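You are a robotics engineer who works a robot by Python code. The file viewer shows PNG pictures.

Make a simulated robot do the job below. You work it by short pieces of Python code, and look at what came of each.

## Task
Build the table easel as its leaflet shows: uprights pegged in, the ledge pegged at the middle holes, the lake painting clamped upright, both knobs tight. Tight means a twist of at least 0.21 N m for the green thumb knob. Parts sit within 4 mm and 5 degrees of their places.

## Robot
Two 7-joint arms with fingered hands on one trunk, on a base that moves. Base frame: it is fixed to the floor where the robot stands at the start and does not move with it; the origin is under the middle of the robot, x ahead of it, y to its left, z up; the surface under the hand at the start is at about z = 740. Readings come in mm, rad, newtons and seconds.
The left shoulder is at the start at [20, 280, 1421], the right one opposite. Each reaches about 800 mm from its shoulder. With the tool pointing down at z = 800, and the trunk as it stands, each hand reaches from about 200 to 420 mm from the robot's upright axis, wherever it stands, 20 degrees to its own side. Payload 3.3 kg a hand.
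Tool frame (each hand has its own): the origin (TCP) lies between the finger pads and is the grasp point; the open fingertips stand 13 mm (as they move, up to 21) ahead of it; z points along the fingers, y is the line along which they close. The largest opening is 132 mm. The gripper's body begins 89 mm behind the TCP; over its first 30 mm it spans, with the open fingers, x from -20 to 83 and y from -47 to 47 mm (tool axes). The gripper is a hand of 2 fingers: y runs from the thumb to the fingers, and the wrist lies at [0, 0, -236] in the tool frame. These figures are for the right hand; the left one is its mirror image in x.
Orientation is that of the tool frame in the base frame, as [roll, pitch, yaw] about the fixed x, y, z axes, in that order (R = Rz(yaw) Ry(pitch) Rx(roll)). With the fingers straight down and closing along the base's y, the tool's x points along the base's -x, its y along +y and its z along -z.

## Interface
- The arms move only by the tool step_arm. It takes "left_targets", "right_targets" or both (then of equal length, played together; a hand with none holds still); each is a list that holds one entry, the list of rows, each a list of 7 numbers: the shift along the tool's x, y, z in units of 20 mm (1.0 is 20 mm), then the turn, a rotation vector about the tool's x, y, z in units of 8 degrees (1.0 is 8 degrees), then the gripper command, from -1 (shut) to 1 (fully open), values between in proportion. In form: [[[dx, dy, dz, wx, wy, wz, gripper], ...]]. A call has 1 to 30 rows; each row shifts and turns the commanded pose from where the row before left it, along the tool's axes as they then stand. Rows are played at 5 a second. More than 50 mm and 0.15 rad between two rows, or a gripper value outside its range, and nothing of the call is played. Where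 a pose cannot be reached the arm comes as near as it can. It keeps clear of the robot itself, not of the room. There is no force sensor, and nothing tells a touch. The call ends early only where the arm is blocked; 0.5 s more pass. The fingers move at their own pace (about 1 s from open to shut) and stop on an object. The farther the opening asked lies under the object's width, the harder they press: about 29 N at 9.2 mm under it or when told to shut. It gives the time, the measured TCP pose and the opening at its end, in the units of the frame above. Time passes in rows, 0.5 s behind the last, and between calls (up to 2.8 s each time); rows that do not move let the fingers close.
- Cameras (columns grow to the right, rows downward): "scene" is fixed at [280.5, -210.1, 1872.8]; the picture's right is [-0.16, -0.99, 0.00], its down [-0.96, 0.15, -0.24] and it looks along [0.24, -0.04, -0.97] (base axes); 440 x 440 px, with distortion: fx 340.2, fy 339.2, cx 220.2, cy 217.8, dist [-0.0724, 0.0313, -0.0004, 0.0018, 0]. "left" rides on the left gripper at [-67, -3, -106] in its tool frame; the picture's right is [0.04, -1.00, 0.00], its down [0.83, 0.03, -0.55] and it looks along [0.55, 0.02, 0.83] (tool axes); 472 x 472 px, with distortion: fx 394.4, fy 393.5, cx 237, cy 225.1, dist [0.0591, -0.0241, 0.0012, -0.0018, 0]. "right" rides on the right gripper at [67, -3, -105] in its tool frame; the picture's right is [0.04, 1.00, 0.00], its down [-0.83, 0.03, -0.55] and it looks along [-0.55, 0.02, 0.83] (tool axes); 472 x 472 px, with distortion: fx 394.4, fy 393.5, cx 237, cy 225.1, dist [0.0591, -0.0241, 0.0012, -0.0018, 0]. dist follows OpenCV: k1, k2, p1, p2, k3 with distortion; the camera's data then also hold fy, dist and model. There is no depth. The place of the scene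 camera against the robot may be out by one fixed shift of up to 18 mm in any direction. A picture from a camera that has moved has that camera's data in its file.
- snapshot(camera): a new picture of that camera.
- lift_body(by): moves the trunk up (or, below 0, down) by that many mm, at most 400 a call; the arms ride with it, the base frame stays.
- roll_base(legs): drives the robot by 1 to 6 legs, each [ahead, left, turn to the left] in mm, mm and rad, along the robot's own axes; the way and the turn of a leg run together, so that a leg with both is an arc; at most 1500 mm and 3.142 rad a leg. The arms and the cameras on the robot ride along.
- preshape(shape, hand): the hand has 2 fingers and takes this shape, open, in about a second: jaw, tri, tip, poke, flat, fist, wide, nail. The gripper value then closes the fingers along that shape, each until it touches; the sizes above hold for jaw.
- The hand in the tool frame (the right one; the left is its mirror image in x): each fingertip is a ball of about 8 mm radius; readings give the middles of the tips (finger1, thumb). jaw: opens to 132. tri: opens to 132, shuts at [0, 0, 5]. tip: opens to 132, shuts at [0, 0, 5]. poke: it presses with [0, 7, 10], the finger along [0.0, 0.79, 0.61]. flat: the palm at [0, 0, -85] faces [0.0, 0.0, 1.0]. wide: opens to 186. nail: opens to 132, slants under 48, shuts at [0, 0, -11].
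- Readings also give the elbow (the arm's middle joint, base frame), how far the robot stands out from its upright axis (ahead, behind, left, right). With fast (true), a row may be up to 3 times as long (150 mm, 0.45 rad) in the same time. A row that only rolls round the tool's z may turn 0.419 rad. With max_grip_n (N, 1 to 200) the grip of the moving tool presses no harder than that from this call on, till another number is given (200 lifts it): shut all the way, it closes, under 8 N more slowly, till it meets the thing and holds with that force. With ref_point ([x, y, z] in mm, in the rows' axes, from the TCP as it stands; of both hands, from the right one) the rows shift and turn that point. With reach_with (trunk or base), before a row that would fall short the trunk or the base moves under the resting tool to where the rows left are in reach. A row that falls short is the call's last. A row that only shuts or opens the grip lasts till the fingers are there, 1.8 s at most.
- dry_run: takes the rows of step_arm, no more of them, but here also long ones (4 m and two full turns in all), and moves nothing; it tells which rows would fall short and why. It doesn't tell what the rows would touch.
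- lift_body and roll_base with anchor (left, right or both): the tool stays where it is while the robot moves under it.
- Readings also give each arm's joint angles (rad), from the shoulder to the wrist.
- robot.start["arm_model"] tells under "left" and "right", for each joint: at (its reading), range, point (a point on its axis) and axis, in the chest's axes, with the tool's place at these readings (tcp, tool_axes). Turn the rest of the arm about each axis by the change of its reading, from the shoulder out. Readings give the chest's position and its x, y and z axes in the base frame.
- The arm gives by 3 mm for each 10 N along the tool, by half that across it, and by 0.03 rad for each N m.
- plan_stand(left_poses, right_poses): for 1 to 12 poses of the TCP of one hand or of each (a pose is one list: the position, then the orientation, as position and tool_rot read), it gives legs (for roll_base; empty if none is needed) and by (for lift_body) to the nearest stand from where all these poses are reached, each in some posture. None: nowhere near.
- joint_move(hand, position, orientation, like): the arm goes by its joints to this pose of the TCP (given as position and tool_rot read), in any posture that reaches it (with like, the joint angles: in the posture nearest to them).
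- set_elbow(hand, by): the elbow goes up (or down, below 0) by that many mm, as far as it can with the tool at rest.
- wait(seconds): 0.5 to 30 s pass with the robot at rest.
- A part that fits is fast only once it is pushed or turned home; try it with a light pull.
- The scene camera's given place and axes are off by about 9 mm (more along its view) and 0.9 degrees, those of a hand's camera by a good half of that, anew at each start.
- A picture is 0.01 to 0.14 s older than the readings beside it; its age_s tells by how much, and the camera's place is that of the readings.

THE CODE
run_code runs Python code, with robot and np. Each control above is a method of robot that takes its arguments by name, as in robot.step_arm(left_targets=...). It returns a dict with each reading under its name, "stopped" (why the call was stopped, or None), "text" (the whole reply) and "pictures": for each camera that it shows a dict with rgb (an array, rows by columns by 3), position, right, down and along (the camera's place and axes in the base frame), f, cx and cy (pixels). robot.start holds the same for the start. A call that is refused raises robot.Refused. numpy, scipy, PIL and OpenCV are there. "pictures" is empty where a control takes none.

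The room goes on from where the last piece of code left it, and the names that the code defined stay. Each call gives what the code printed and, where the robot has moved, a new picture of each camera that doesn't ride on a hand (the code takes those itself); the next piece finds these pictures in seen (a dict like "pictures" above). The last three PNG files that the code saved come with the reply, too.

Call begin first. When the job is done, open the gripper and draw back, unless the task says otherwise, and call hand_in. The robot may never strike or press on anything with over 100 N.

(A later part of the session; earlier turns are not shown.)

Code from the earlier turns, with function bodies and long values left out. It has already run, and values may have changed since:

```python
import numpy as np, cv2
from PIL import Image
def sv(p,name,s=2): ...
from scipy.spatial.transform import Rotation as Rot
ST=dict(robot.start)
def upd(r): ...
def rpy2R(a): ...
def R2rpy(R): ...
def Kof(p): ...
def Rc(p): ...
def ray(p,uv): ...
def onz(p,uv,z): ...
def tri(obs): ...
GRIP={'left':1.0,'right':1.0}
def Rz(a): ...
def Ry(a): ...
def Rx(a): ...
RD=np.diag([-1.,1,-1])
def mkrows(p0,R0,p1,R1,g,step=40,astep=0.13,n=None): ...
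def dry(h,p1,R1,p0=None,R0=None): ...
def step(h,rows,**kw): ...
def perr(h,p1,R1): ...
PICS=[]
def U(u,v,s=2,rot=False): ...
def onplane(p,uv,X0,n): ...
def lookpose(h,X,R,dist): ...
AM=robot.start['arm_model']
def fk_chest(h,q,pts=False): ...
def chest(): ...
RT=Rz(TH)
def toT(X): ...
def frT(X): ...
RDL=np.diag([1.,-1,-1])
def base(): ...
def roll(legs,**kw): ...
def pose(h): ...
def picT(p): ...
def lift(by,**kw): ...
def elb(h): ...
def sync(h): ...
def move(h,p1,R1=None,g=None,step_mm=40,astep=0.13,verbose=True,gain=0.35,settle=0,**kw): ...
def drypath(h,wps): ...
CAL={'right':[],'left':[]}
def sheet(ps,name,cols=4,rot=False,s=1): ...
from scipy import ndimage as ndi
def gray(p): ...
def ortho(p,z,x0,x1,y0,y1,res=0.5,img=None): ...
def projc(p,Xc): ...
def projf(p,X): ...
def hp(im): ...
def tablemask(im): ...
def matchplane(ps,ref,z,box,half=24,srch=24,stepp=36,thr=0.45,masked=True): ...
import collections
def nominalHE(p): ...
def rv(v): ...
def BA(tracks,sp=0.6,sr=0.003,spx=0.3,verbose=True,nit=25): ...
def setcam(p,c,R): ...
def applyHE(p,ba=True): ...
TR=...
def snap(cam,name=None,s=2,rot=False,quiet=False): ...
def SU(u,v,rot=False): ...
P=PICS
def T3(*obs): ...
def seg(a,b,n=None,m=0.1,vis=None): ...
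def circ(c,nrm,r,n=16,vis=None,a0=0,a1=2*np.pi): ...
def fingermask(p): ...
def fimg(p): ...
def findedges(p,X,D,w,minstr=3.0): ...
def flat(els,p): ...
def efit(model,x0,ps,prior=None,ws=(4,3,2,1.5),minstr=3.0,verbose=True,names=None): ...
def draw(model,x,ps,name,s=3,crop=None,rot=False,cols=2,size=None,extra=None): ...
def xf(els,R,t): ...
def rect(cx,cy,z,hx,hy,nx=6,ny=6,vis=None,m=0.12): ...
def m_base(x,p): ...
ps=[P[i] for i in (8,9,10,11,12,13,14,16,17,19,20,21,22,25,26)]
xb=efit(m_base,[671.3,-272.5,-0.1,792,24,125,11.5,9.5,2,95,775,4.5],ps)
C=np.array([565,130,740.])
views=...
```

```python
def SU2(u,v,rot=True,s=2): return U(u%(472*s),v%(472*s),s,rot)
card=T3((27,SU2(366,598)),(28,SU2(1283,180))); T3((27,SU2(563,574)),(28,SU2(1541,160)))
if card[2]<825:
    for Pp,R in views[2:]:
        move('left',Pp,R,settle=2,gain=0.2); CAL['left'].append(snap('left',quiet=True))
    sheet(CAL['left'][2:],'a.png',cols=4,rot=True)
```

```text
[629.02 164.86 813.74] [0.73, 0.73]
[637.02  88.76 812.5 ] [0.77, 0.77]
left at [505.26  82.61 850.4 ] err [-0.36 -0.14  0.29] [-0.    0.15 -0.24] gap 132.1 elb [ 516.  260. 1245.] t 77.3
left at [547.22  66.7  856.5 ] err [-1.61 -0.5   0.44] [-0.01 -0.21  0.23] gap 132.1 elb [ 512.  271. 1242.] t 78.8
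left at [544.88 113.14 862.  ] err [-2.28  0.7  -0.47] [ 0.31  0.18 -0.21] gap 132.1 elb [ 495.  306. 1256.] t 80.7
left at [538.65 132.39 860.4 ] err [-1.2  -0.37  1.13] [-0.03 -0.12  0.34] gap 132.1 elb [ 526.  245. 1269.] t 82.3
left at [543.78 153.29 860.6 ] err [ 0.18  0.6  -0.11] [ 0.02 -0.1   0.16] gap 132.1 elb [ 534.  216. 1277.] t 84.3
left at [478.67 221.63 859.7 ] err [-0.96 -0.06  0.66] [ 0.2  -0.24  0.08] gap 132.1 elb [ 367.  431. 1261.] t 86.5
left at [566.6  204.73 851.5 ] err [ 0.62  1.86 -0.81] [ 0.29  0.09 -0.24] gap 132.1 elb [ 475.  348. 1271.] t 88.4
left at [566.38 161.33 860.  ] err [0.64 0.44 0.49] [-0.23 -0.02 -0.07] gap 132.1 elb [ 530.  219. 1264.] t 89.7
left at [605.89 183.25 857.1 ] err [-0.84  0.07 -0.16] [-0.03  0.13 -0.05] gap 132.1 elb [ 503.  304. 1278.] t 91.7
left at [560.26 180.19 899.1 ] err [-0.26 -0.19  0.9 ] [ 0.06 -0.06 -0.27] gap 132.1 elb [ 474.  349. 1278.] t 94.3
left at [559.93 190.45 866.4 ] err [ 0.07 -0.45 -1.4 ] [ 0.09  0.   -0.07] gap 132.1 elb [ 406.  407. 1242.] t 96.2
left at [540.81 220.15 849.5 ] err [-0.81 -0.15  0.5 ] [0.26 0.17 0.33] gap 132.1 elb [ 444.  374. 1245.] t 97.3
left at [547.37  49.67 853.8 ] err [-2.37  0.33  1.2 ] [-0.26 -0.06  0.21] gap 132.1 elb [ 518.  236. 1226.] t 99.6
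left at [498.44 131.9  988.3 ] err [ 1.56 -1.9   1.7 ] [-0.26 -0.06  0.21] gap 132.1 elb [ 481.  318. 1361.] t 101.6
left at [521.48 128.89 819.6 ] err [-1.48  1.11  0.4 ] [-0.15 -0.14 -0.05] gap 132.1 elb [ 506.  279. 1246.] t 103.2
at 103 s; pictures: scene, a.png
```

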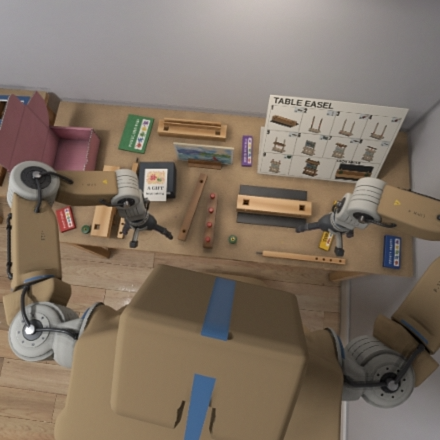

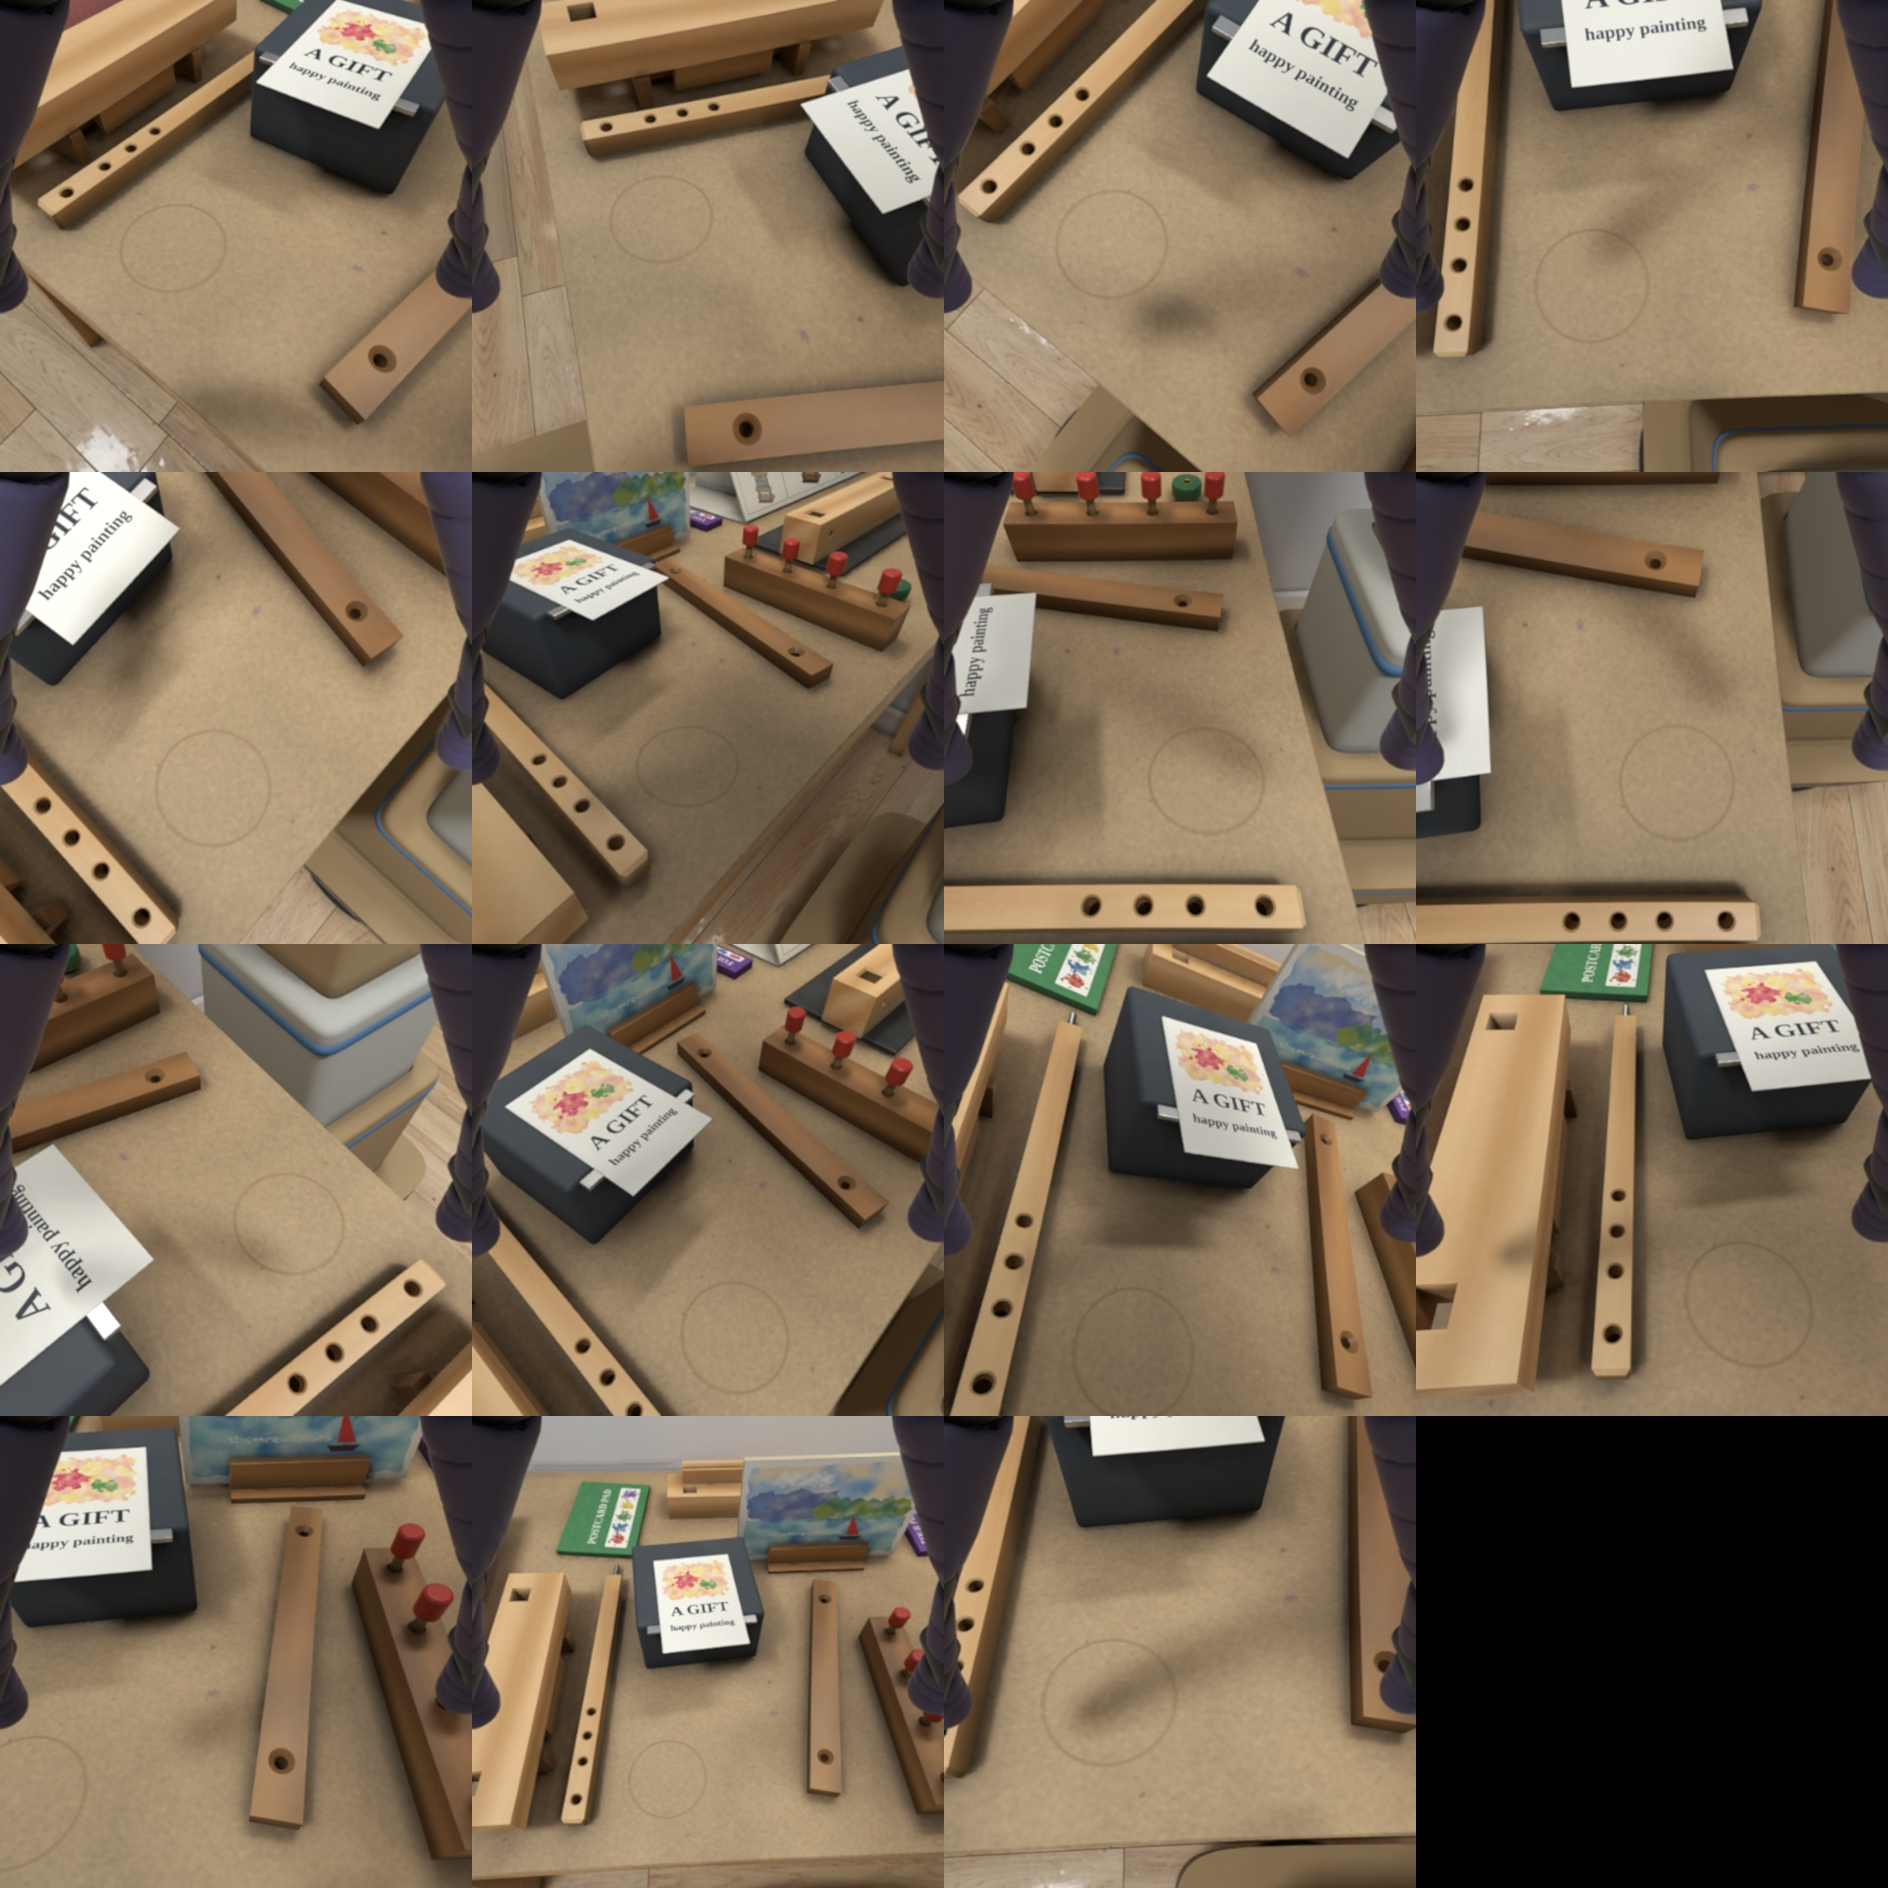

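```python
TL_=matchplane(CAL['left'],5,740.4,(460,690,10,250),half=20,stepp=28,srch=26,thr=0.5)
print(len(TL_),collections.Counter(p['id'] for t in TL_ for p,_ in t['obs']))
x=BA(TL_,sp=0.5,sr=0.0015,verbose=False)
for p in CAL['left']: applyHE(p)
TL_=matchplane(CAL['left'],5,740.4,(460,690,10,250),half=20,stepp=28,srch=8,thr=0.5)
print(len(TL_),collections.Counter(p['id'] for t in TL_ for p,_ in t['obs']))
x=BA(TL_+TR,sp=0.5,sr=0.0015)
for p in PICS: applyHE(p)
```

```text
99 Counter({32: 99, 34: 99, 42: 99, 29: 98, 30: 98, 33: 97, 31: 97, 36: 96, 28: 95, 43: 95, 38: 94, 35: 88, 37: 83, 27: 73, 41: 67, 39: 55, 40: 41})
it 8 median px 0.061926238351370747 outl 0.0013568521031207597 table z 740.0266994653249 0.6727454943056439
left [ 4.04 -1.43 -3.08 -9.42 -6.88  0.77] sd [0.34 0.29 0.81 0.54 0.52 2.01]
100 Counter({32: 100, 42: 100, 34: 99, 29: 99, 30: 99, 28: 98, 33: 97, 31: 97, 36: 95, 43: 94, 35: 91, 38: 86, 37: 83, 41: 68, 27: 67, 39: 59, 40: 40})
it 8 median px 0.052220509667966576 outl 0.0 table z 740.2488404443083 0.42165874560722827
left [ 4.05 -1.45 -3.19 -9.36 -6.81  1.07] sd [0.33 0.29 0.65 0.54 0.52 1.99]
right [-5.04  4.3  -3.63 -0.37 -7.03 -5.37] sd [0.34 0.33 0.65 0.65 0.64 2.07]
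[[ 8.   -0.25 -0.74 -0.12 -0.48 -0.43 -0.87  0.05]
 [ 9.   -0.15 -0.61 -0.8   0.15  0.3  -0.9   0.04]
 [10.   -0.2   0.34  0.52  0.86 -0.13  0.35  0.05]
 [11.    0.58  0.54 -0.39  1.55 -0.47 -1.15  0.05]
 [12.   -0.07 -0.59 -0.1  -0.07  0.32  1.35  0.06]
 [13.    0.2  -0.89  0.37 -0.92  0.11  1.48  0.04]
 [14.   -0.28  0.47  0.86 -0.07  0.15  1.35  0.06]
 [15.   -0.18  0.08  0.18  0.23 -0.44 -1.07  0.04]
 [16.   -0.44  0.06  0.02  0.33  0.64  0.25  0.03]
 [17.    0.06 -0.25 -0.49  0.22  0.09 -0.56  0.04]
 [18.   -0.1   0.13 -0.82 -0.95 -0.51 -0.97  0.03]
 [19.    0.53  0.63 -0.01  0.05 -0.73 -0.57  0.05]
 [20.   -0.67 -0.05 -0.36  0.    0.51  0.11  0.04]
 [21.    0.18 -0.32 -0.56 -0.42  0.08 -0.41  0.05]
 [22.    0.37 -0.62  0.3  -0.59 -0.17 -1.25  0.05]
 [23.    0.01  0.54  0.12  1.34 -0.07  0.58  0.05]
 [24.    0.62  0.95  0.59  1.47 -1.65  0.55  0.05]
 [25.   -0.24  0.5   0.63  0.51  0.21  1.48  0.05]
 [26.    0.04 -0.19 -0.07 -1.02 -0.15  1.14  0.06]
 [27.    0.55 -0.35 -0.11 -0.69 -0.93 -0.59  0.04]
 [28.   -0.2  -0.58  0.2  -1.1  -1.77 -0.45  0.05]
 [29.    0.62 -0.32  0.57  1.94 -0.81 -1.3   0.05]
 [30.    0.63 -0.38 -0.4  -1.24 -1.33  1.01  0.06]
 [31.   -0.32  0.27 -0.1  -0.12 -0.28 -0.75  0.06]
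 [32.   -0.28 -0.58  0.23 -0.03 -0.03  0.26  0.04]
 [33.    0.17  0.19  0.09 -0.06 -0.86 -0.22  0.05]
 [34.    0.18 -0.52 -0.06  0.6   0.85  0.95  0.08]
 [35.   -0.12  0.03 -0.25  1.36  0.87 -0.12  0.07]
 [36.   -0.24 -0.17  0.49 -0.22  0.22 -0.95  0.05]
 [37.   -0.15 -0.3  -0.27  0.43 -1.47 -1.21  0.07]
 [38.    0.03 -0.1   0.49 -0.01 -0.8  -1.25  0.06]
 [39.    0.48  0.53 -0.16  0.04  0.18  1.64  0.07]
 [40.   -0.34  0.2   0.12  0.34  1.55  1.09  0.09]
 [41.   -0.68 -0.24 -0.81 -0.6   1.04  0.46  0.06]
 [42.    0.34  0.69 -0.22  1.27 -0.12  1.09  0.05]
 [43.   -0.67  1.61  0.3   0.05 -0.22  0.3   0.05]]
at 103 s; pictures: none, as the robot has not moved
```

```python
# sheet index k -> pic 29+k
def L_(u,v): return (29+(v//472)*4+u//472, SU(u,v,True))
print('holes'); 
h0=T3(L_(66,192),L_(606,127),L_(989,186),L_(1454,322),L_(1264,905),L_(1613,1334))
h1=T3(L_(104,166),L_(650,118),L_(1028,148),L_(1459,265),L_(1195,905),L_(1615,1271))
h2=T3(L_(130,148),L_(682,112),L_(1056,121),L_(1463,224),L_(1143,905),L_(1617,1231))
h3=T3(L_(155,131),L_(713,106),L_(1082,94),L_(1466,185),L_(1091,905),L_(1619,1195))
print('stud tip'); T3(L_(1074,1012),L_(1626,1006),L_(618,1567),(27,SU2(271,367)))
print('strip holes'); T3(L_(381,359),L_(746,428),L_(1313,380),L_(1829,258),L_(281,1760),L_(354,611));T3(L_(304,1531),L_(825,1598),L_(703,1052),L_(1326,1138))
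print('clamp hole far'); T3(L_(1501,1021),L_(519,1594),(27,SU2(53,445)))
print('clamp far corner R'); T3(L_(1563,995),L_(563,1574),(27,SU2(150,395)))
print('clamp near corner R'); T3(L_(1518,1384),L_(513,1822),L_(548,57))
print('pegs'); T3(L_(750,529),L_(796,1012),L_(411,1533),L_(1023,477));T3(L_(792,543),L_(844,1039),L_(437,1595),L_(1087,477)); T3(L_(839,556),L_(899,1065),L_(1152,477));T3(L_(891,575),L_(1216,477))
print('painting TL'); T3(L_(744,1462),(27,SU2(551,151)))
print('ledge near top L'); T3(L_(667,1500),(27,SU2(382,218)))
print('ledge hole L'); T3(L_(689,1488),(27,SU2(432,197)))
```

```text
holes
[527.53 238.32 757.82] [0.47, 0.18, 0.2, 0.28, 0.14, 0.39]
[559.47 237.39 757.84] [0.37, 0.36, 0.34, 0.22, 0.06, 0.17]
[583.4  236.43 757.76] [0.42, 0.46, 0.39, 0.24, 0.18, 0.25]
[607.21 235.42 758.12] [0.34, 0.35, 0.21, 0.34, 0.3, 0.36]
stud tip
[807.87 227.95 753.04] [1.54, 0.52, 2.32, 0.63]
strip holes
[556.44  23.58 753.92] [0.43, 0.65, 0.49, 0.29, 0.26, 0.7]
[743.34 -15.33 754.45] [0.87, 0.38, 0.53, 0.63]
clamp hole far
[724.76 311.27 794.34] [0.28, 0.81, 0.98]
clamp far corner R
[751.42 271.74 796.11] [0.5, 0.95, 0.68]
clamp near corner R
[503.43 269.98 794.71] [1.12, 0.87, 0.49]
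pegs
[676.95 -61.74 802.79] [0.78, 1.37, 0.37, 1.69]
[627.8  -62.35 801.65] [0.6, 1.25, 0.39, 0.75]
[577.91 -61.05 802.96] [1.19, 1.85, 1.08]
[527.5 -59.9 802.2] [0.2, 0.2]
painting TL
[877.61  72.18 838.55] [0.36, 0.36]
ledge near top L
[960.03 169.53 735.89] [0.26, 0.26]
ledge hole L
[932.15 135.68 772.38] [0.67, 0.67]
at 103 s; pictures: none, as the robot has not moved
```

```python
# upright local frame: x across (w), y hole axis (n), z along from foot
def upr_els(p,R,t,hw=9.,L=276.,h0=18.,hr=4.6,sl=22.,sr=3.,ch=2.,z0=0,z1=None,holes=(0,1,2,3),stud=True,foot=True,nl=24):
    z1=L if z1 is None else z1
    E=[]
    for sx in(-1,1):
        for sy in(-1,1):
            E.append(seg([sx*hw,sy*hw,max(z0,ch)],[sx*hw,sy*hw,min(z1,L-ch)],nl,0.02,vis=[[sx,0,0],[0,sy,0]]))
    for sy in(-1,1):
        for k in holes: E.append(circ([0,sy*hw,h0+(0,32,56,80)[k]],[0,1,0],hr,10,vis=[0,sy,0]))
        if foot: E.append(seg([-hw,sy*hw,ch],[hw,sy*hw,ch],5,0.2,vis=[0,sy,0]))
        if stud: E.append(seg([-hw,sy*hw,L-ch],[hw,sy*hw,L-ch],5,0.2,vis=[0,sy,0]))
    if stud:
        c=R.T@(p['position']-t); d=np.array([-c[1],c[0],0]);d/=np.linalg.norm(d)
        for s in(-1,1): E.append(seg(s*sr*d+[0,0,L+8],s*sr*d+[0,0,L+sl-1],5))
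    return xf(E,R,t)
def Rlying(yaw): # z along yaw dir, y up
    z=Rz(yaw)@[1,0,0]; y=np.array([0,0,1.]); return np.c_[np.cross(y,z),y,z]
def m_upl(x,p):
    return upr_els(p,Rlying(x[3]),np.array(x[:3]),hw=x[4],L=x[5],h0=x[6],hr=x[7])
ps=CAL['left']
xu2=efit(m_upl,[509.5,239,749.2,-2.1,9,276,18,4.5],ps,ws=(5,3,2,1.5))
draw(m_upl,xu2,[P[40],P[35],P[30],P[28]],'a.png',s=2,rot=True)
```

```text
fit n 1427 med px 0.28 
 x [507.69 239.27 748.74  -1.96   8.99 282.43  19.7    3.88] 
 sd [0.05 0.02 0.03 0.01 0.01 0.14 0.05 0.01]
at 103 s; pictures: a.png
```

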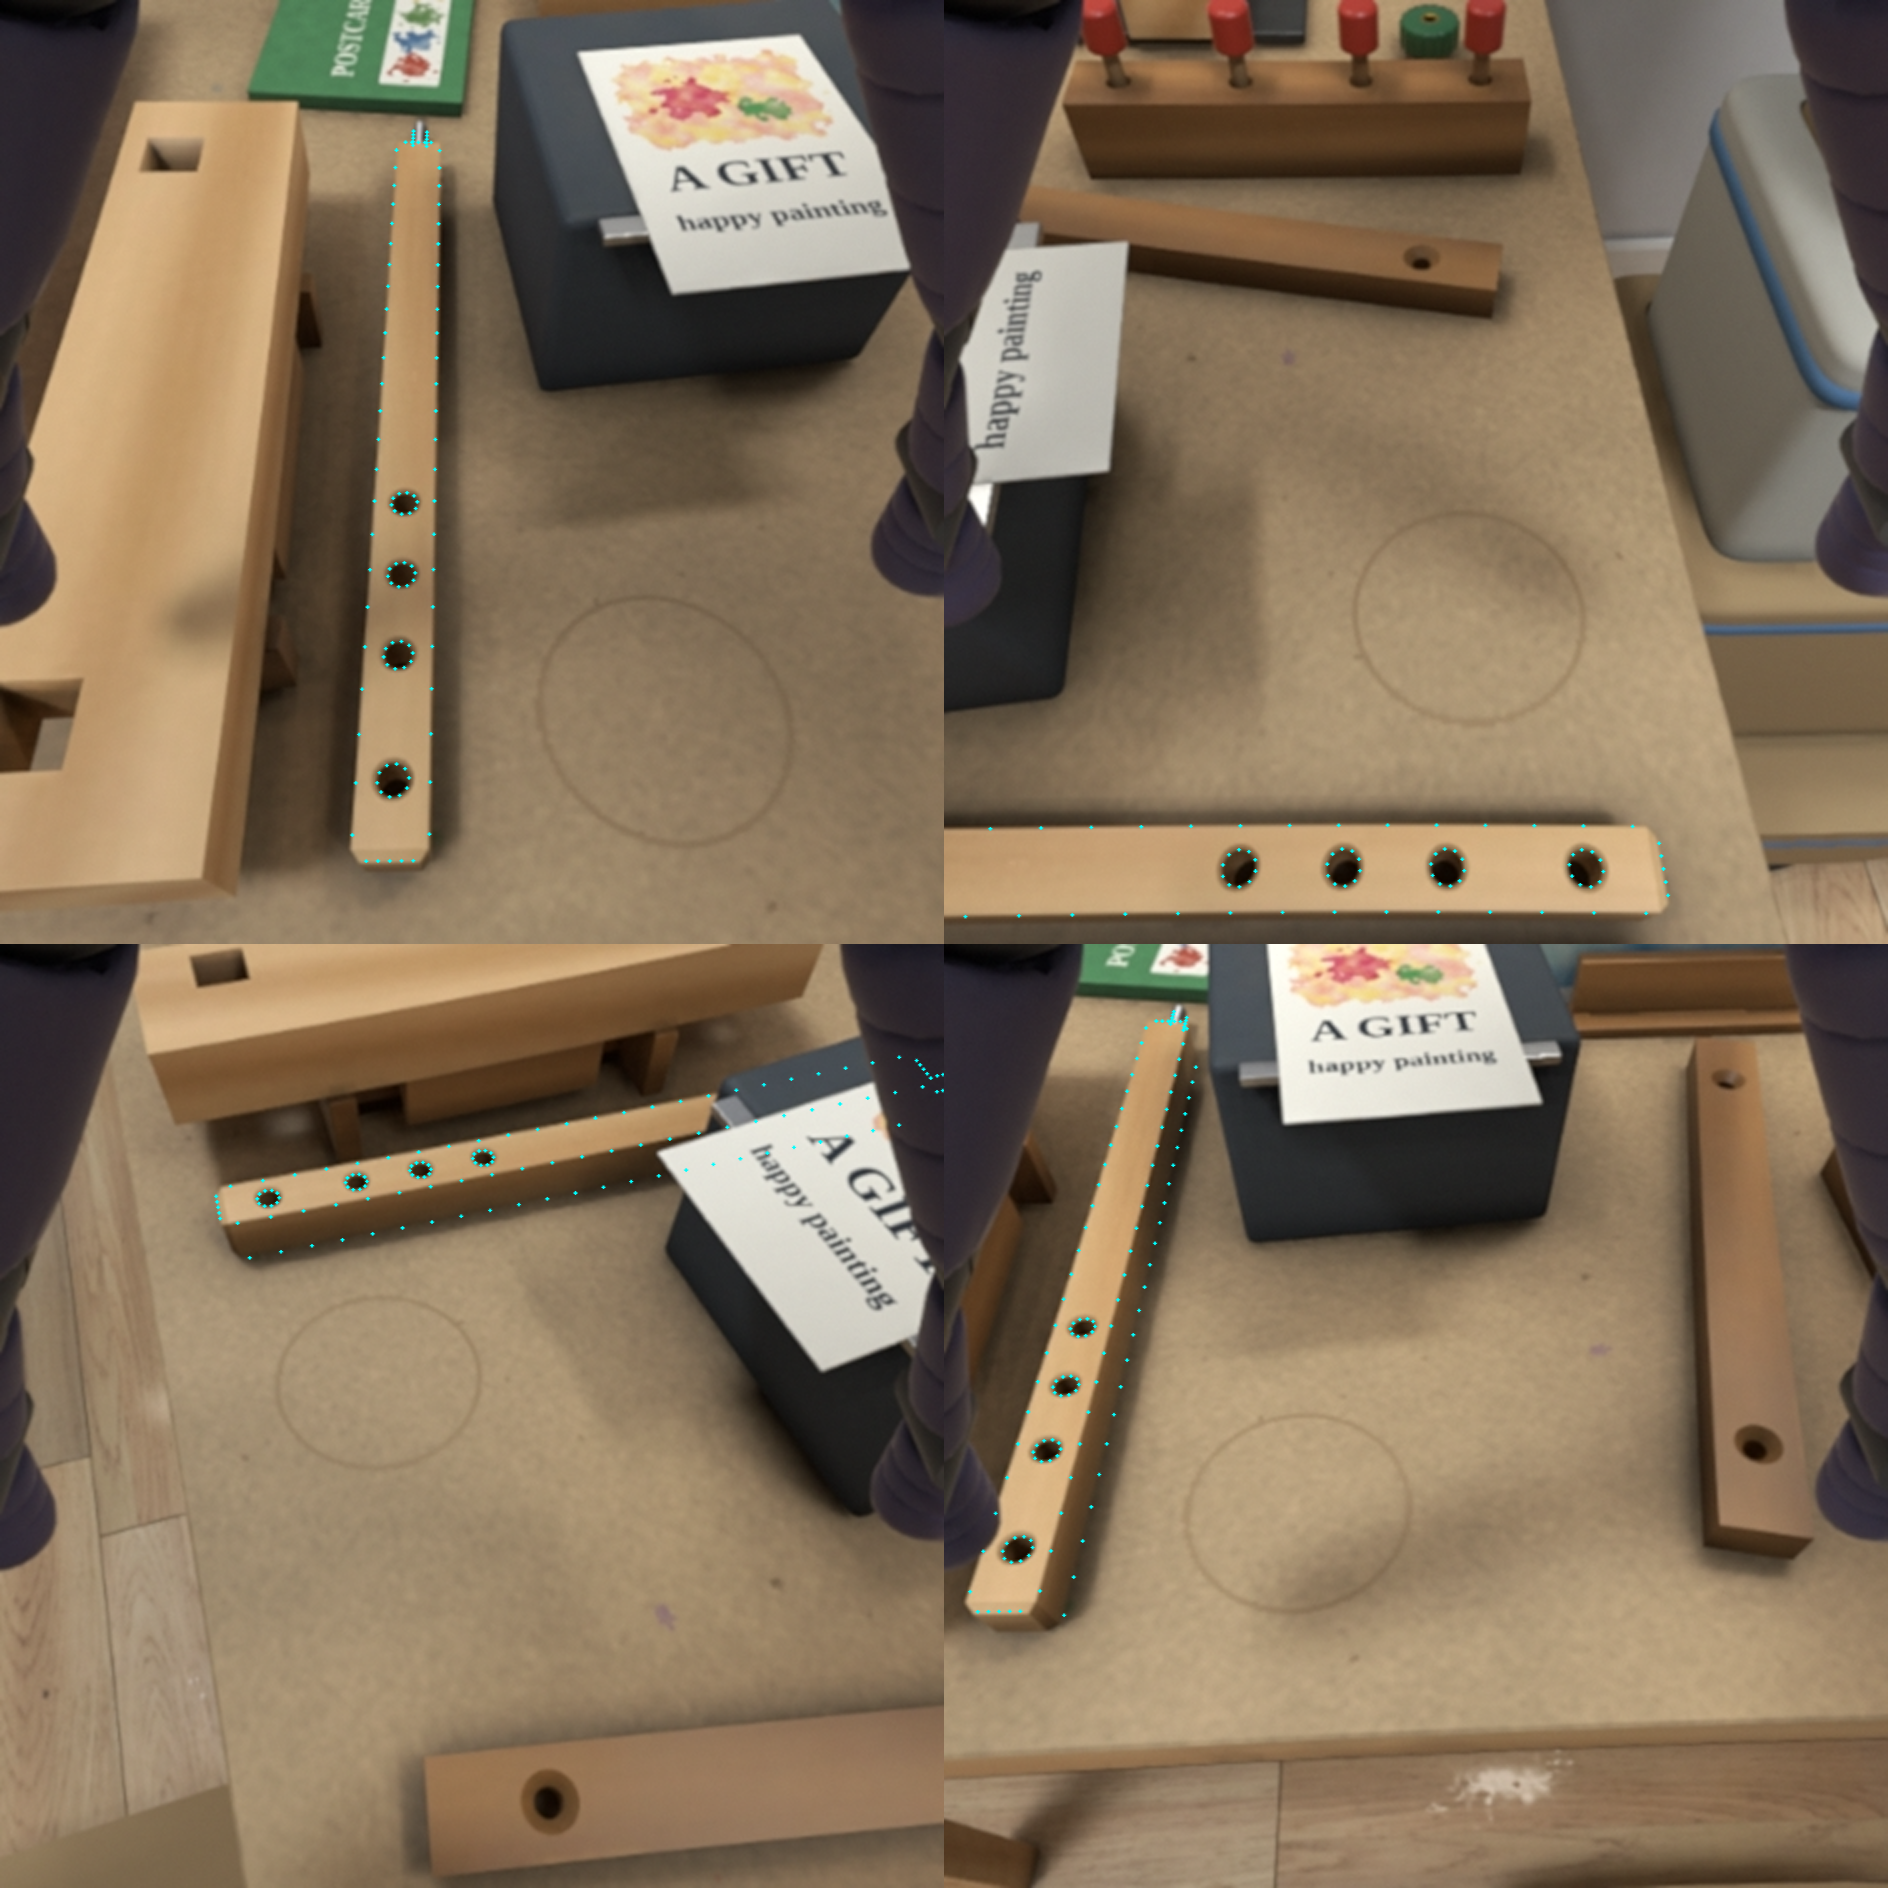

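```python
def gcmd(w): return float(np.clip(w/132*2-1,-1,1))
Rr=Rz(90)@RD; Rlft=Rz(-90)@Ry(-38)@RDL
Pl=lookpose('left',[580,-150,950],Rlft,260); print(Pl,Pl-236*Rlft[:,2])
t1=drypath('right',[([580,-150,900],Rr)]); t2=drypath('left',[([540,130,950],RDL),(Pl,Rlft)]); print(t1,t2)
if 'every row' in t1 and 'every row' in t2:
    move('right',[580,-150,900],Rr,g=gcmd(30),gain=0.2)
    move('left',[540,130,950],RDL,gain=0.2); move('left',Pl,Rlft,gain=0.2,settle=1)
    print(ST['right_fingertips']); pf=snap('left','a.png',2,True)
```

```text
[582.22 -21.5  990.07] [ 582.22  123.8  1176.04]
every row is in reach
right fingertips at the last pose, as now bent (base frame): [[451.0, -276.0, 895.0], [594.0, -314.0, 896.0]] every row is in reach
left fingertips at the last pose, as now bent (base frame): [[485.0, -153.0, 986.0], [629.0, -191.0, 986.0]]
right at [ 581.76 -150.17  901.3 ] err [-1.76  0.17 -1.3 ] [ 0.34 -0.15  0.05] gap 29.7 elb [ 522. -317. 1318.] t 106.2
left at [539.26 130.48 948.7 ] err [ 0.74 -0.48  1.3 ] [ 0.09  0.11 -0.02] gap 132.1 elb [ 494.  309. 1335.] t 108.2
left at [582.02 -19.99 990.9 ] err [ 0.21 -1.51 -0.83] [0.16 0.3  0.16] gap 132.1 elb [ 486.  334. 1302.] t 111.5
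[[0.3, 23.3, 5.0], [-0.2, -22.7, 4.7]]
pic 44 left [ 586.36   94.8  1038.27]
at 111 s; pictures: scene, a.png
```

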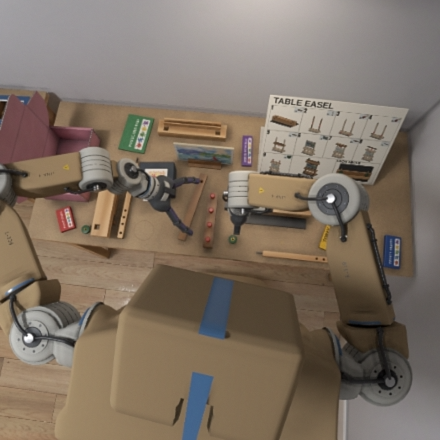

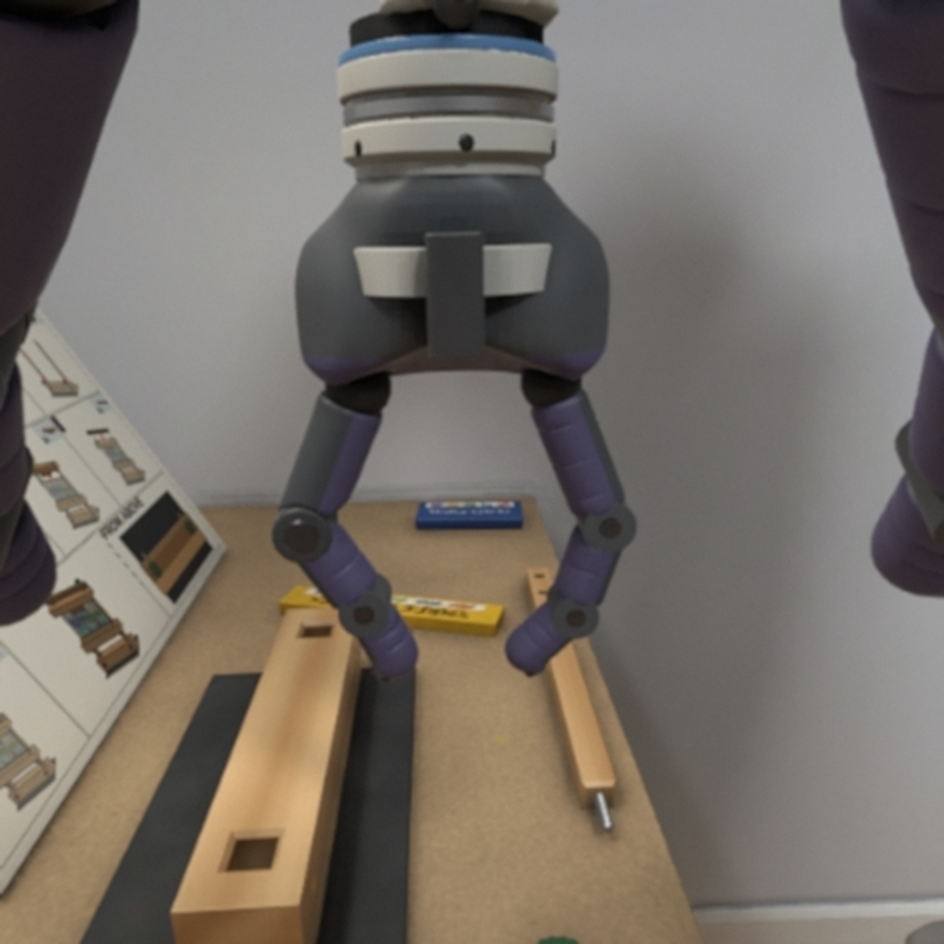

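```python
def toolortho(p,h,tcp=None,res=0.4,y=(-80,80),z=(-110,30)):
    t,R=tcp if tcp is not None else pose(h)
    zs=np.arange(z[0],z[1],res);ys=np.arange(y[0],y[1],res);Z,Y=np.meshgrid(zs,ys,indexing='ij')
    X=np.c_[np.zeros(Z.size),Y.ravel(),Z.ravel()]@R.T+t
    uv=projf(p,X).reshape(*Z.shape,2).astype(np.float32); im=cv2.remap(p['rgb'],uv[...,0],uv[...,1],cv2.INTER_CUBIC)
    for v in range(-200,200,10):
        c=(255,255,0) if v==0 else (0,255,255); o=im.copy()
        cv2.line(o,(int((v-y[0])/res),0),(int((v-y[0])/res),9999),c,1); cv2.line(o,(0,int((v-z[0])/res)),(9999,int((v-z[0])/res)),c,1)
        im=cv2.addWeighted(o,0.6 if v%50==0 else 0.25,im,0.4 if v%50==0 else 0.75,0)
    return im
def grip(h,w=None,n=1,g=None,**kw):
    GRIP[h]=gcmd(w) if g is None else g
    r=step(h,[[0,0,0,0,0,0,float(GRIP[h])]]*n,**kw); print(h,'gap',ST[h+'_finger_gap'],ST[h+'_fingertips'],'pos',pose(h)[0]); return r
def shape(h,s):
    r=robot.preshape(shape=s,hand=h); upd(r); GRIP[h]=1.0; print(h,s,ST[h+'_finger_gap'],r['stopped'])
ims=[toolortho(pf,'right')]
grip('right',14,2); ims.append(toolortho(snap('left'),'right'))
grip('right',60,2); ims.append(toolortho(snap('left'),'right'))
for s in('tip','tri','nail'):
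    shape('right',s); grip('right',30,3); ims.append(toolortho(snap('left'),'right'))
Image.fromarray(np.vstack([np.hstack(ims[:3]),np.hstack(ims[3:])])).save('a.png')
```

```text
right gap 13.7 [[0.9, 14.7, 5.1], [-0.4, -16.6, 4.9]] pos [ 581.5  -150.35  900.3 ]
pic 45 left [ 586.53   94.9  1037.65]
right gap 59.2 [[-0.7, 37.0, 5.7], [0.5, -37.0, 4.9]] pos [ 581.4  -150.37  900.3 ]
pic 46 left [ 586.53   94.9  1037.65]
right tip 126.7 None
right gap 28.9 [[-0.3, 21.9, 5.2], [0.5, -24.2, 5.2]] pos [ 581.4  -150.37  900.3 ]
pic 47 left [ 586.53   94.9  1037.65]
right tri 125.0 None
right gap 28.7 [[0.1, 22.0, 4.6], [-0.4, -23.0, 4.3]] pos [ 581.4  -150.37  900.2 ]
pic 48 left [ 586.53   94.9  1037.65]
right nail 123.1 None
right gap 31.3 [[-0.1, 23.2, -10.5], [0.8, -24.5, -10.9]] pos [ 581.4  -150.37  900.3 ]
pic 49 left [ 586.53   94.9  1037.65]
at 125 s; pictures: scene, a.png
```

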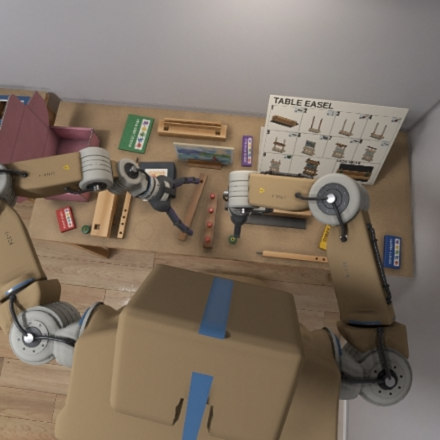

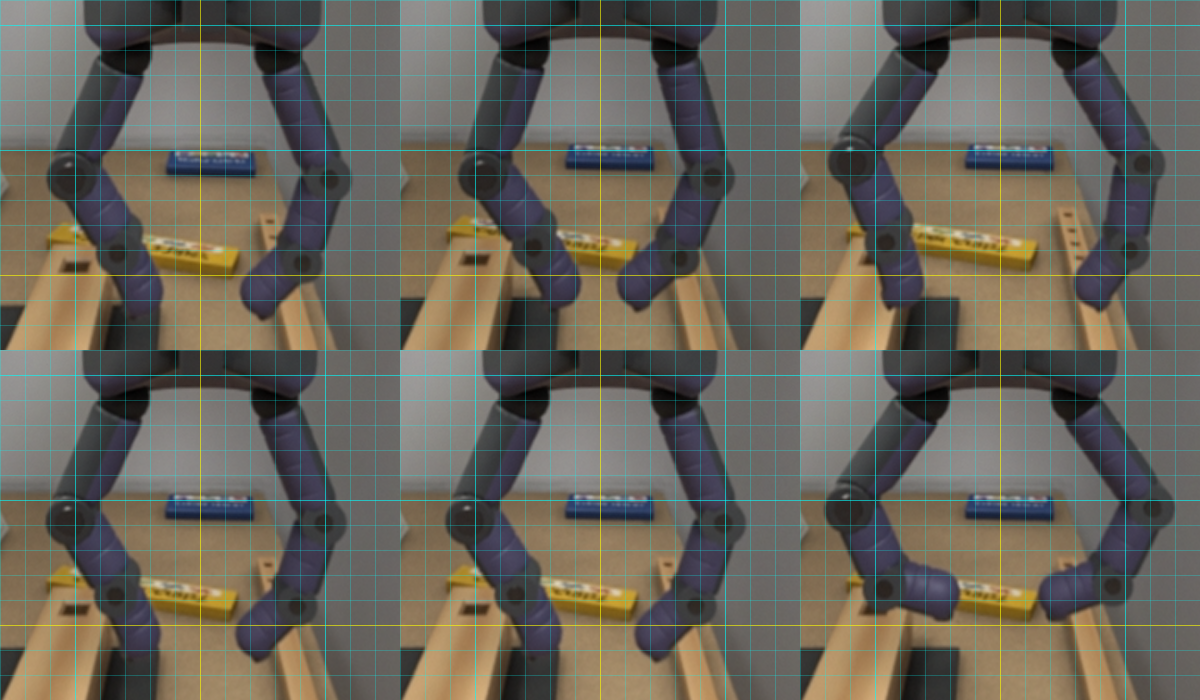

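```python
shape('right','jaw')
move('left',[560,150,980],Rz(-45)@RDL,gain=0.2)
Rg=Rz(-90)@RD
t=drypath('right',[([540,-250,900],RD),([505,-330,860],Rg),([505,-380,830],Rg)]); print(t)
move('right',[540,-250,900],RD,gain=0.2); print(ST['right_joint angles'])
move('right',[505,-290,880],Rg@Ry(0),gain=0.2,settle=1); print(ST['right_joint angles']); pa=snap('right')
move('right',[505,-375,830],Rg,gain=0.2,settle=1); print(ST['right_joint angles']); pb=snap('right')
sheet([pa,pb],'a.png',cols=2,s=2)
```

```text
right jaw 125.2 None
left at [559.21 151.27 979.2 ] err [ 0.79 -1.27  0.8 ] [ 0.22  0.27 -0.21] gap 132.1 elb [ 480.  327. 1365.] t 127.7
every row is in reach
right fingertips at the last pose, as now bent (base frame): [[463.0, -517.0, 825.0], [319.0, -479.0, 826.0]]
right at [ 539.21 -251.81  900.8 ] err [ 0.79  1.81 -0.8 ] [ 0.15  0.34 -0.04] gap 131.3 elb [ 531. -441. 1284.] t 130.8
[1.592, 0.236, -1.967, 1.885, -1.194, -0.113, 1.62]
time: 133.9
left_position: [579.4, 2.9, 979.4]
left_tool_rot: [-3.138, -0.002, -1.042]
left_finger_gap: 132.1
left_shape: jaw
left_fingertips: [[-0.5, 74.4, 5.2], [-0.2, -74.5, 4.8]]
left_joint angles: [1.936, 0.641, -2.117, 2.096, -1.148, 0.082, 0.616]
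left_elbow: [547.8, 188.0, 1366.0]
right_position: [419.5, -409.5, 880.8]
right_tool_rot: [-3.141, -0.006, 1.417]
right_finger_gap: 131.3
right_shape: jaw
right_fingertips: [[-0.3, 74.0, 5.6], [-0.6, -74.9, 4.3]]
right_joint angles: [1.299, 0.424, -1.686, 1.991, -1.459, -0.33, 3.025]
right_elbow: [364.6, -604.2, 1214.8]
right hand out of reach, approached as far as the arm can: row 13 (row 13: joint 5, 7 at its end (1 is at the shoulder); short by 4.0 mm and 0.105 rad)
right joints allow a turn about the tool's z of: [0.0, -6.109]
trunk travel left (down, up): [-574.0, 187.0]
robot x, y, heading: [187.3, -165.1, -0.261]
stands out: [402.0, 299.0, 507.0, 431.0]
chest position: [191.0, -166.2, 1292.7]
chest axes: [[0.9656, -0.2597, -0.011], [0.2597, 0.9657, -0.0005], [0.0108, -0.0024, 0.9999]]
right at [ 510.19 -288.75  880.8 ] err [-5.19 -1.25 -0.8 ] [-0.34 -0.05 -5.99] gap 131.3 elb [ 507. -491. 1215.] t 133.9
[1.299, 0.424, -1.686, 1.991, -1.459, -0.33, 3.025]
pic 50 right [ 503.31 -227.09  990.79]
right at [ 505.78 -374.63  830.1 ] err [-0.78 -0.37 -0.1 ] [ 0.06  0.26 -0.26] gap 131.3 elb [ 465. -557. 1211.] t 135.7
[1.258, 0.689, -1.857, 1.962, -1.197, -0.417, 2.791]
pic 51 right [ 504.52 -311.82  939.64]
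at 136 s; pictures: scene, a.png
```

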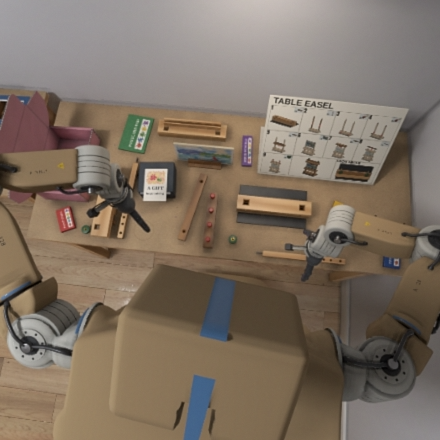

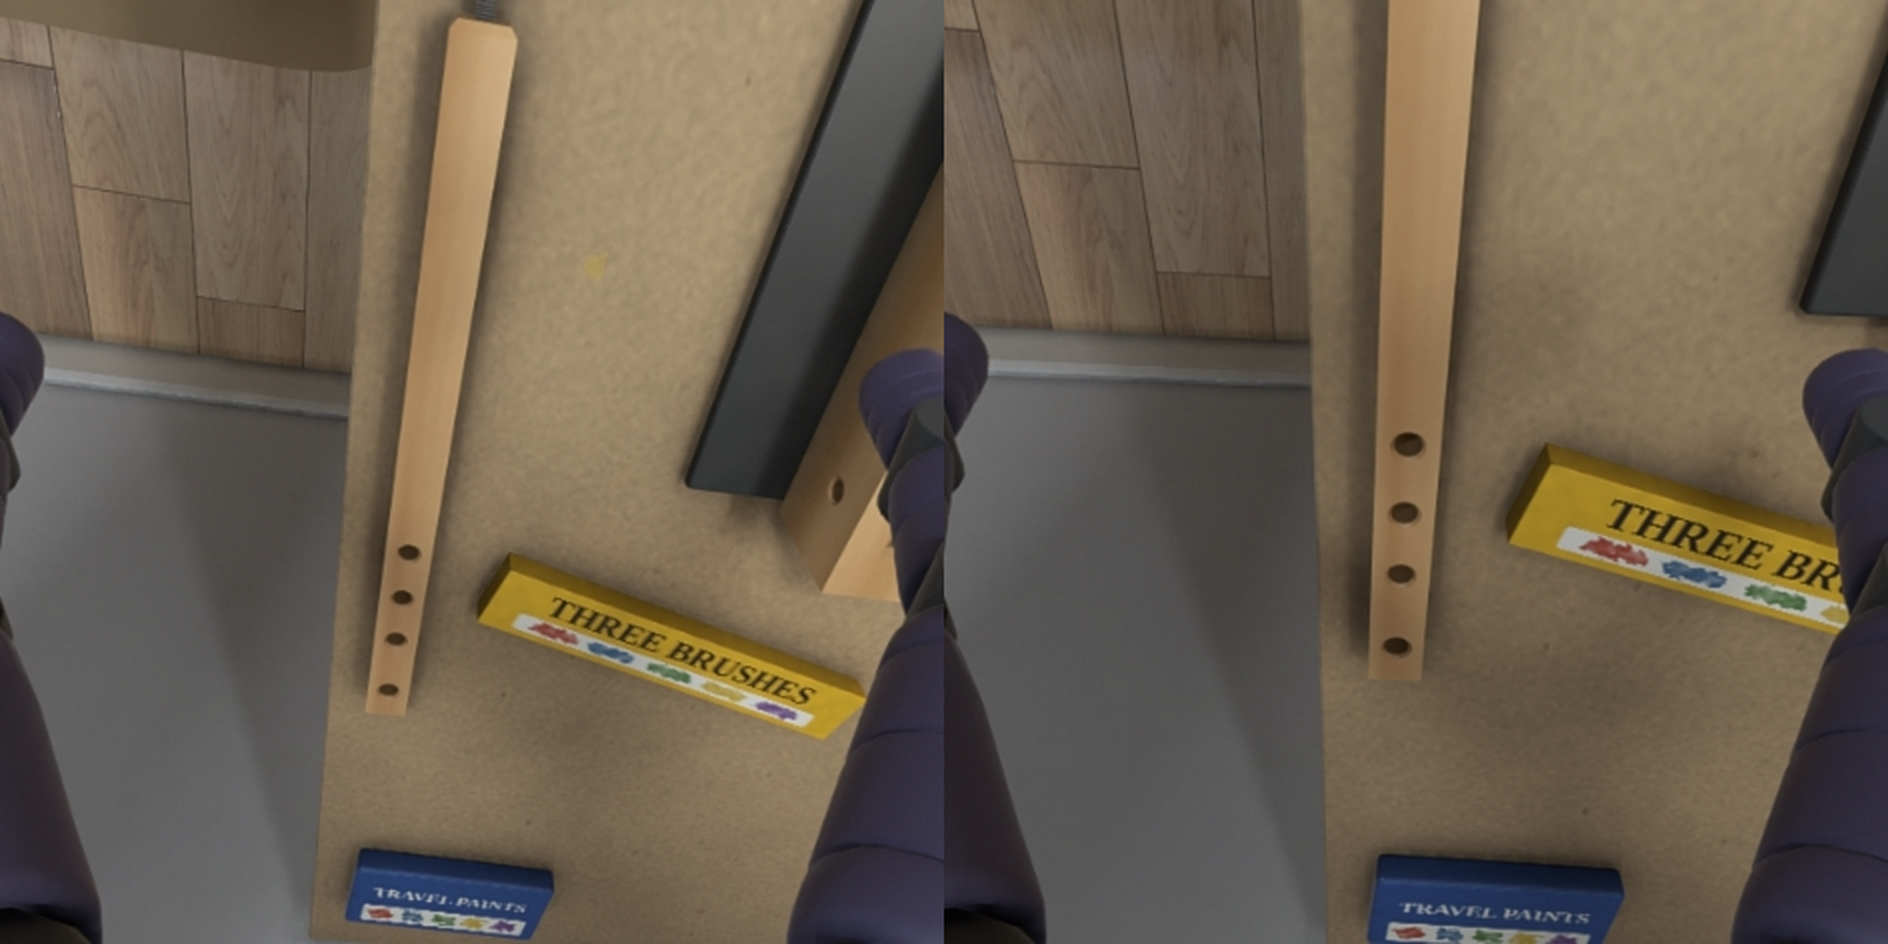

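```python
ps=[P[i] for i in (8,10,11,12,13,16,17,21,22,24,25,26,50,51)]
a=onz(P[51],U(1396-944,646),758); b=onz(P[51],U(1408-944,444),758); print(a,b)
xu1=efit(m_upl,[a[0]-0.2,a[1]-19.7,749,89.3,9,282,19.7,3.9],ps,ws=(5,3,2,1.5))
print('stud tip',T3((22,SU(1774,452,1)),(25,SU(1118,843,1)),(26,SU(1613,904,1)),(24,SU(672,871,1))))
RANGE={h:np.array(AM[h]['range']) for h in AM}
def fkj(h,q):
    m=AM[h]; T=np.eye(4); P_=[];A=[]
    for i in range(7):
        a=np.array(m['axis'][i]);a=a/np.linalg.norm(a); pt=np.array(m['point'][i])
        P_.append(T[:3,:3]@pt+T[:3,3]);A.append(T[:3,:3]@a)
        R,_=cv2.Rodrigues(a*(q[i]-m['at'][i])); E=np.eye(4);E[:3,:3]=R;E[:3,3]=pt-R@pt; T=T@E
    R0=np.array(m['tool_axes']).T
    p=T[:3,:3]@np.array(m['tcp'])+T[:3,3]; R=T[:3,:3]@R0; P_=np.array(P_);A=np.array(A)
    return p,R,P_,np.r_[np.cross(A,p-P_).T,200*A.T]
def chestT():
    c,R=chest(); return RT.T@c,RT.T@R
def ik(h,p,R,q0,ch=None,center=0.3,n=80):
    c,Rch=chestT() if ch is None else (np.array(ch[:3],float),Rz(ch[3] if len(ch)>3 else 0))
    pt=Rch.T@(np.array(p)-c); Rt=Rch.T@R; q=np.array(q0,float); lo,hi=RANGE[h].T
    for it in range(n):
        pp,RR,P_,J=fkj(h,q); e=np.r_[pt-pp,200*Rot.from_matrix(Rt@RR.T).as_rotvec()]
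        Jp=J.T@np.linalg.inv(J@J.T+25*np.eye(6)); g=0.02*(1/(q-lo+0.05)**2-1/(hi-q+0.05)**2); g=np.clip(g,-0.3,0.3)
        dq=Jp@e+(np.eye(7)-np.linalg.pinv(J)@J)@g*(center if it<n-8 else 0); dq*=min(1,0.3/(np.abs(dq).max()+1e-9)); q=np.clip(q+dq,lo,hi)
    return q,float(np.linalg.norm(e)),float(np.minimum(q-lo,hi-q).min()),c+Rch@P_[3]
def iks(h,p,R,ch=None,ns=14,show=True):
    rng=np.random.default_rng(0); out=[]; lo,hi=RANGE[h].T
    for k in range(ns):
        q0=np.array([rng.uniform(-0.3,1.6),rng.uniform(0,1),rng.uniform(-1.8,0.8),1.6,rng.uniform(-1,1),rng.uniform(-1.5,1),rng.uniform(-2.8,2.8)])
        q,e,m,el=ik(h,p,R,q0,ch)
        if e<2 and not any(np.abs(q-o[0]).max()<0.5 for o in out): out.append((q,m,el))
    out.sort(key=lambda o:-o[1])
    if show:
        for q,m,el in out: print('  q',q,'margin %.2f'%m,'elbow',el.round(0))
        if not out: print('  none')
    return out
Rins=lambda al: Ry(-(90-al))@Rz(180)@RD
print(Rins(20))
for ch in [(225,-112,1292),(100,-112,1292),(150,-50,1400)]:
    print(ch); print(' grasp'); iks('right',[505,-375,757],Rg@Ry(0),ch); print(' insert'); iks('right',[671,-367,905],Rins(0),ch)
```

```text
[ 508.35 -513.15  758.  ] [ 508.82 -432.32  758.  ]
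fit n 683 med px 0.20 
 x [ 507.7  -531.5   749.18   89.76    8.94  281.54   20.32    3.87] 
 sd [0.04 0.19 0.04 0.01 0.01 0.2  0.2  0.04]
[ 508.41 -227.29  746.75] [0.11, 0.82, 0.23, 0.92]
stud tip [ 508.41 -227.29  746.75]
[[ 0.34 -0.    0.94]
 [-0.   -1.    0.  ]
 [ 0.94 -0.   -0.34]]
(225, -112, 1292)
 grasp
  q [ 0.99  0.66 -1.74  1.67 -1.06 -0.5   2.5 ] margin 0.41 elbow [ 445. -546. 1154.]
  q [-0.09  0.06 -0.22  1.75  0.48 -1.65 -0.25] margin 0.35 elbow [ 242. -402. 1001.]
  q [-0.09 -0.06  0.14  1.74 -0.58 -1.66  0.44] margin 0.34 elbow [ 244. -377. 1001.]
 insert
  q [-0.1   0.37 -0.77  1.51  0.81  0.13  1.98] margin 0.65 elbow [ 234. -477. 1014.]
  q [-0.28  0.06 -0.2   1.57  0.21  0.27  1.63] margin 0.46 elbow [ 188. -403. 1006.]
(100, -112, 1292)
 grasp
  q [ 1.12  0.38 -1.77  1.01 -1.04 -0.16  2.19] margin 0.43 elbow [ 366. -474. 1167.]
  q [ 0.33  0.   -0.    1.21 -0.22 -1.55  0.23] margin 0.40 elbow [ 239. -391. 1028.]
  q [ 0.36 -0.07 -0.1   1.16  0.57 -1.53 -0.45] margin 0.33 elbow [ 246. -369. 1032.]
  q [ 0.85  0.37 -1.07  0.89 -1.24 -0.61  1.82] margin 0.22 elbow [ 336. -473. 1120.]
 insert
  q [ 0.27  0.22 -0.73  1.04  0.65  0.15  2.12] margin 0.62 elbow [ 213. -436. 1021.]
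  q [ 0.14 -0.02 -0.07  1.13  0.08  0.29  1.58] margin 0.38 elbow [ 186. -382. 1010.]
  q [ 0.9   0.26 -2.55  0.81  1.15 -0.97 -3.  ] margin 0.00 elbow [ 325. -451. 1099.]
(150, -50, 1400)
 grasp
  q [ 0.82  0.37 -1.7   0.64 -0.78 -0.11  1.84] margin 0.60 elbow [ 370. -407. 1207.]
  q [ 0.33  0.2  -0.1   0.79 -0.46 -1.06  0.45] margin 0.60 elbow [ 284. -383. 1140.]
  q [ 0.62  0.36 -0.96  0.58 -0.84 -0.53  1.3 ] margin 0.55 elbow [ 342. -410. 1183.]
  q [ 0.28  0.03  0.14  0.86  0.01 -1.15 -0.15] margin 0.44 elbow [ 274. -343. 1130.]
  q [ 0.81 -0.18  1.65  0.6   0.83 -0.24 -1.93] margin 0.22 elbow [ 376. -305. 1199.]
 insert
  none
at 136 s; pictures: none, as the robot has not moved
```

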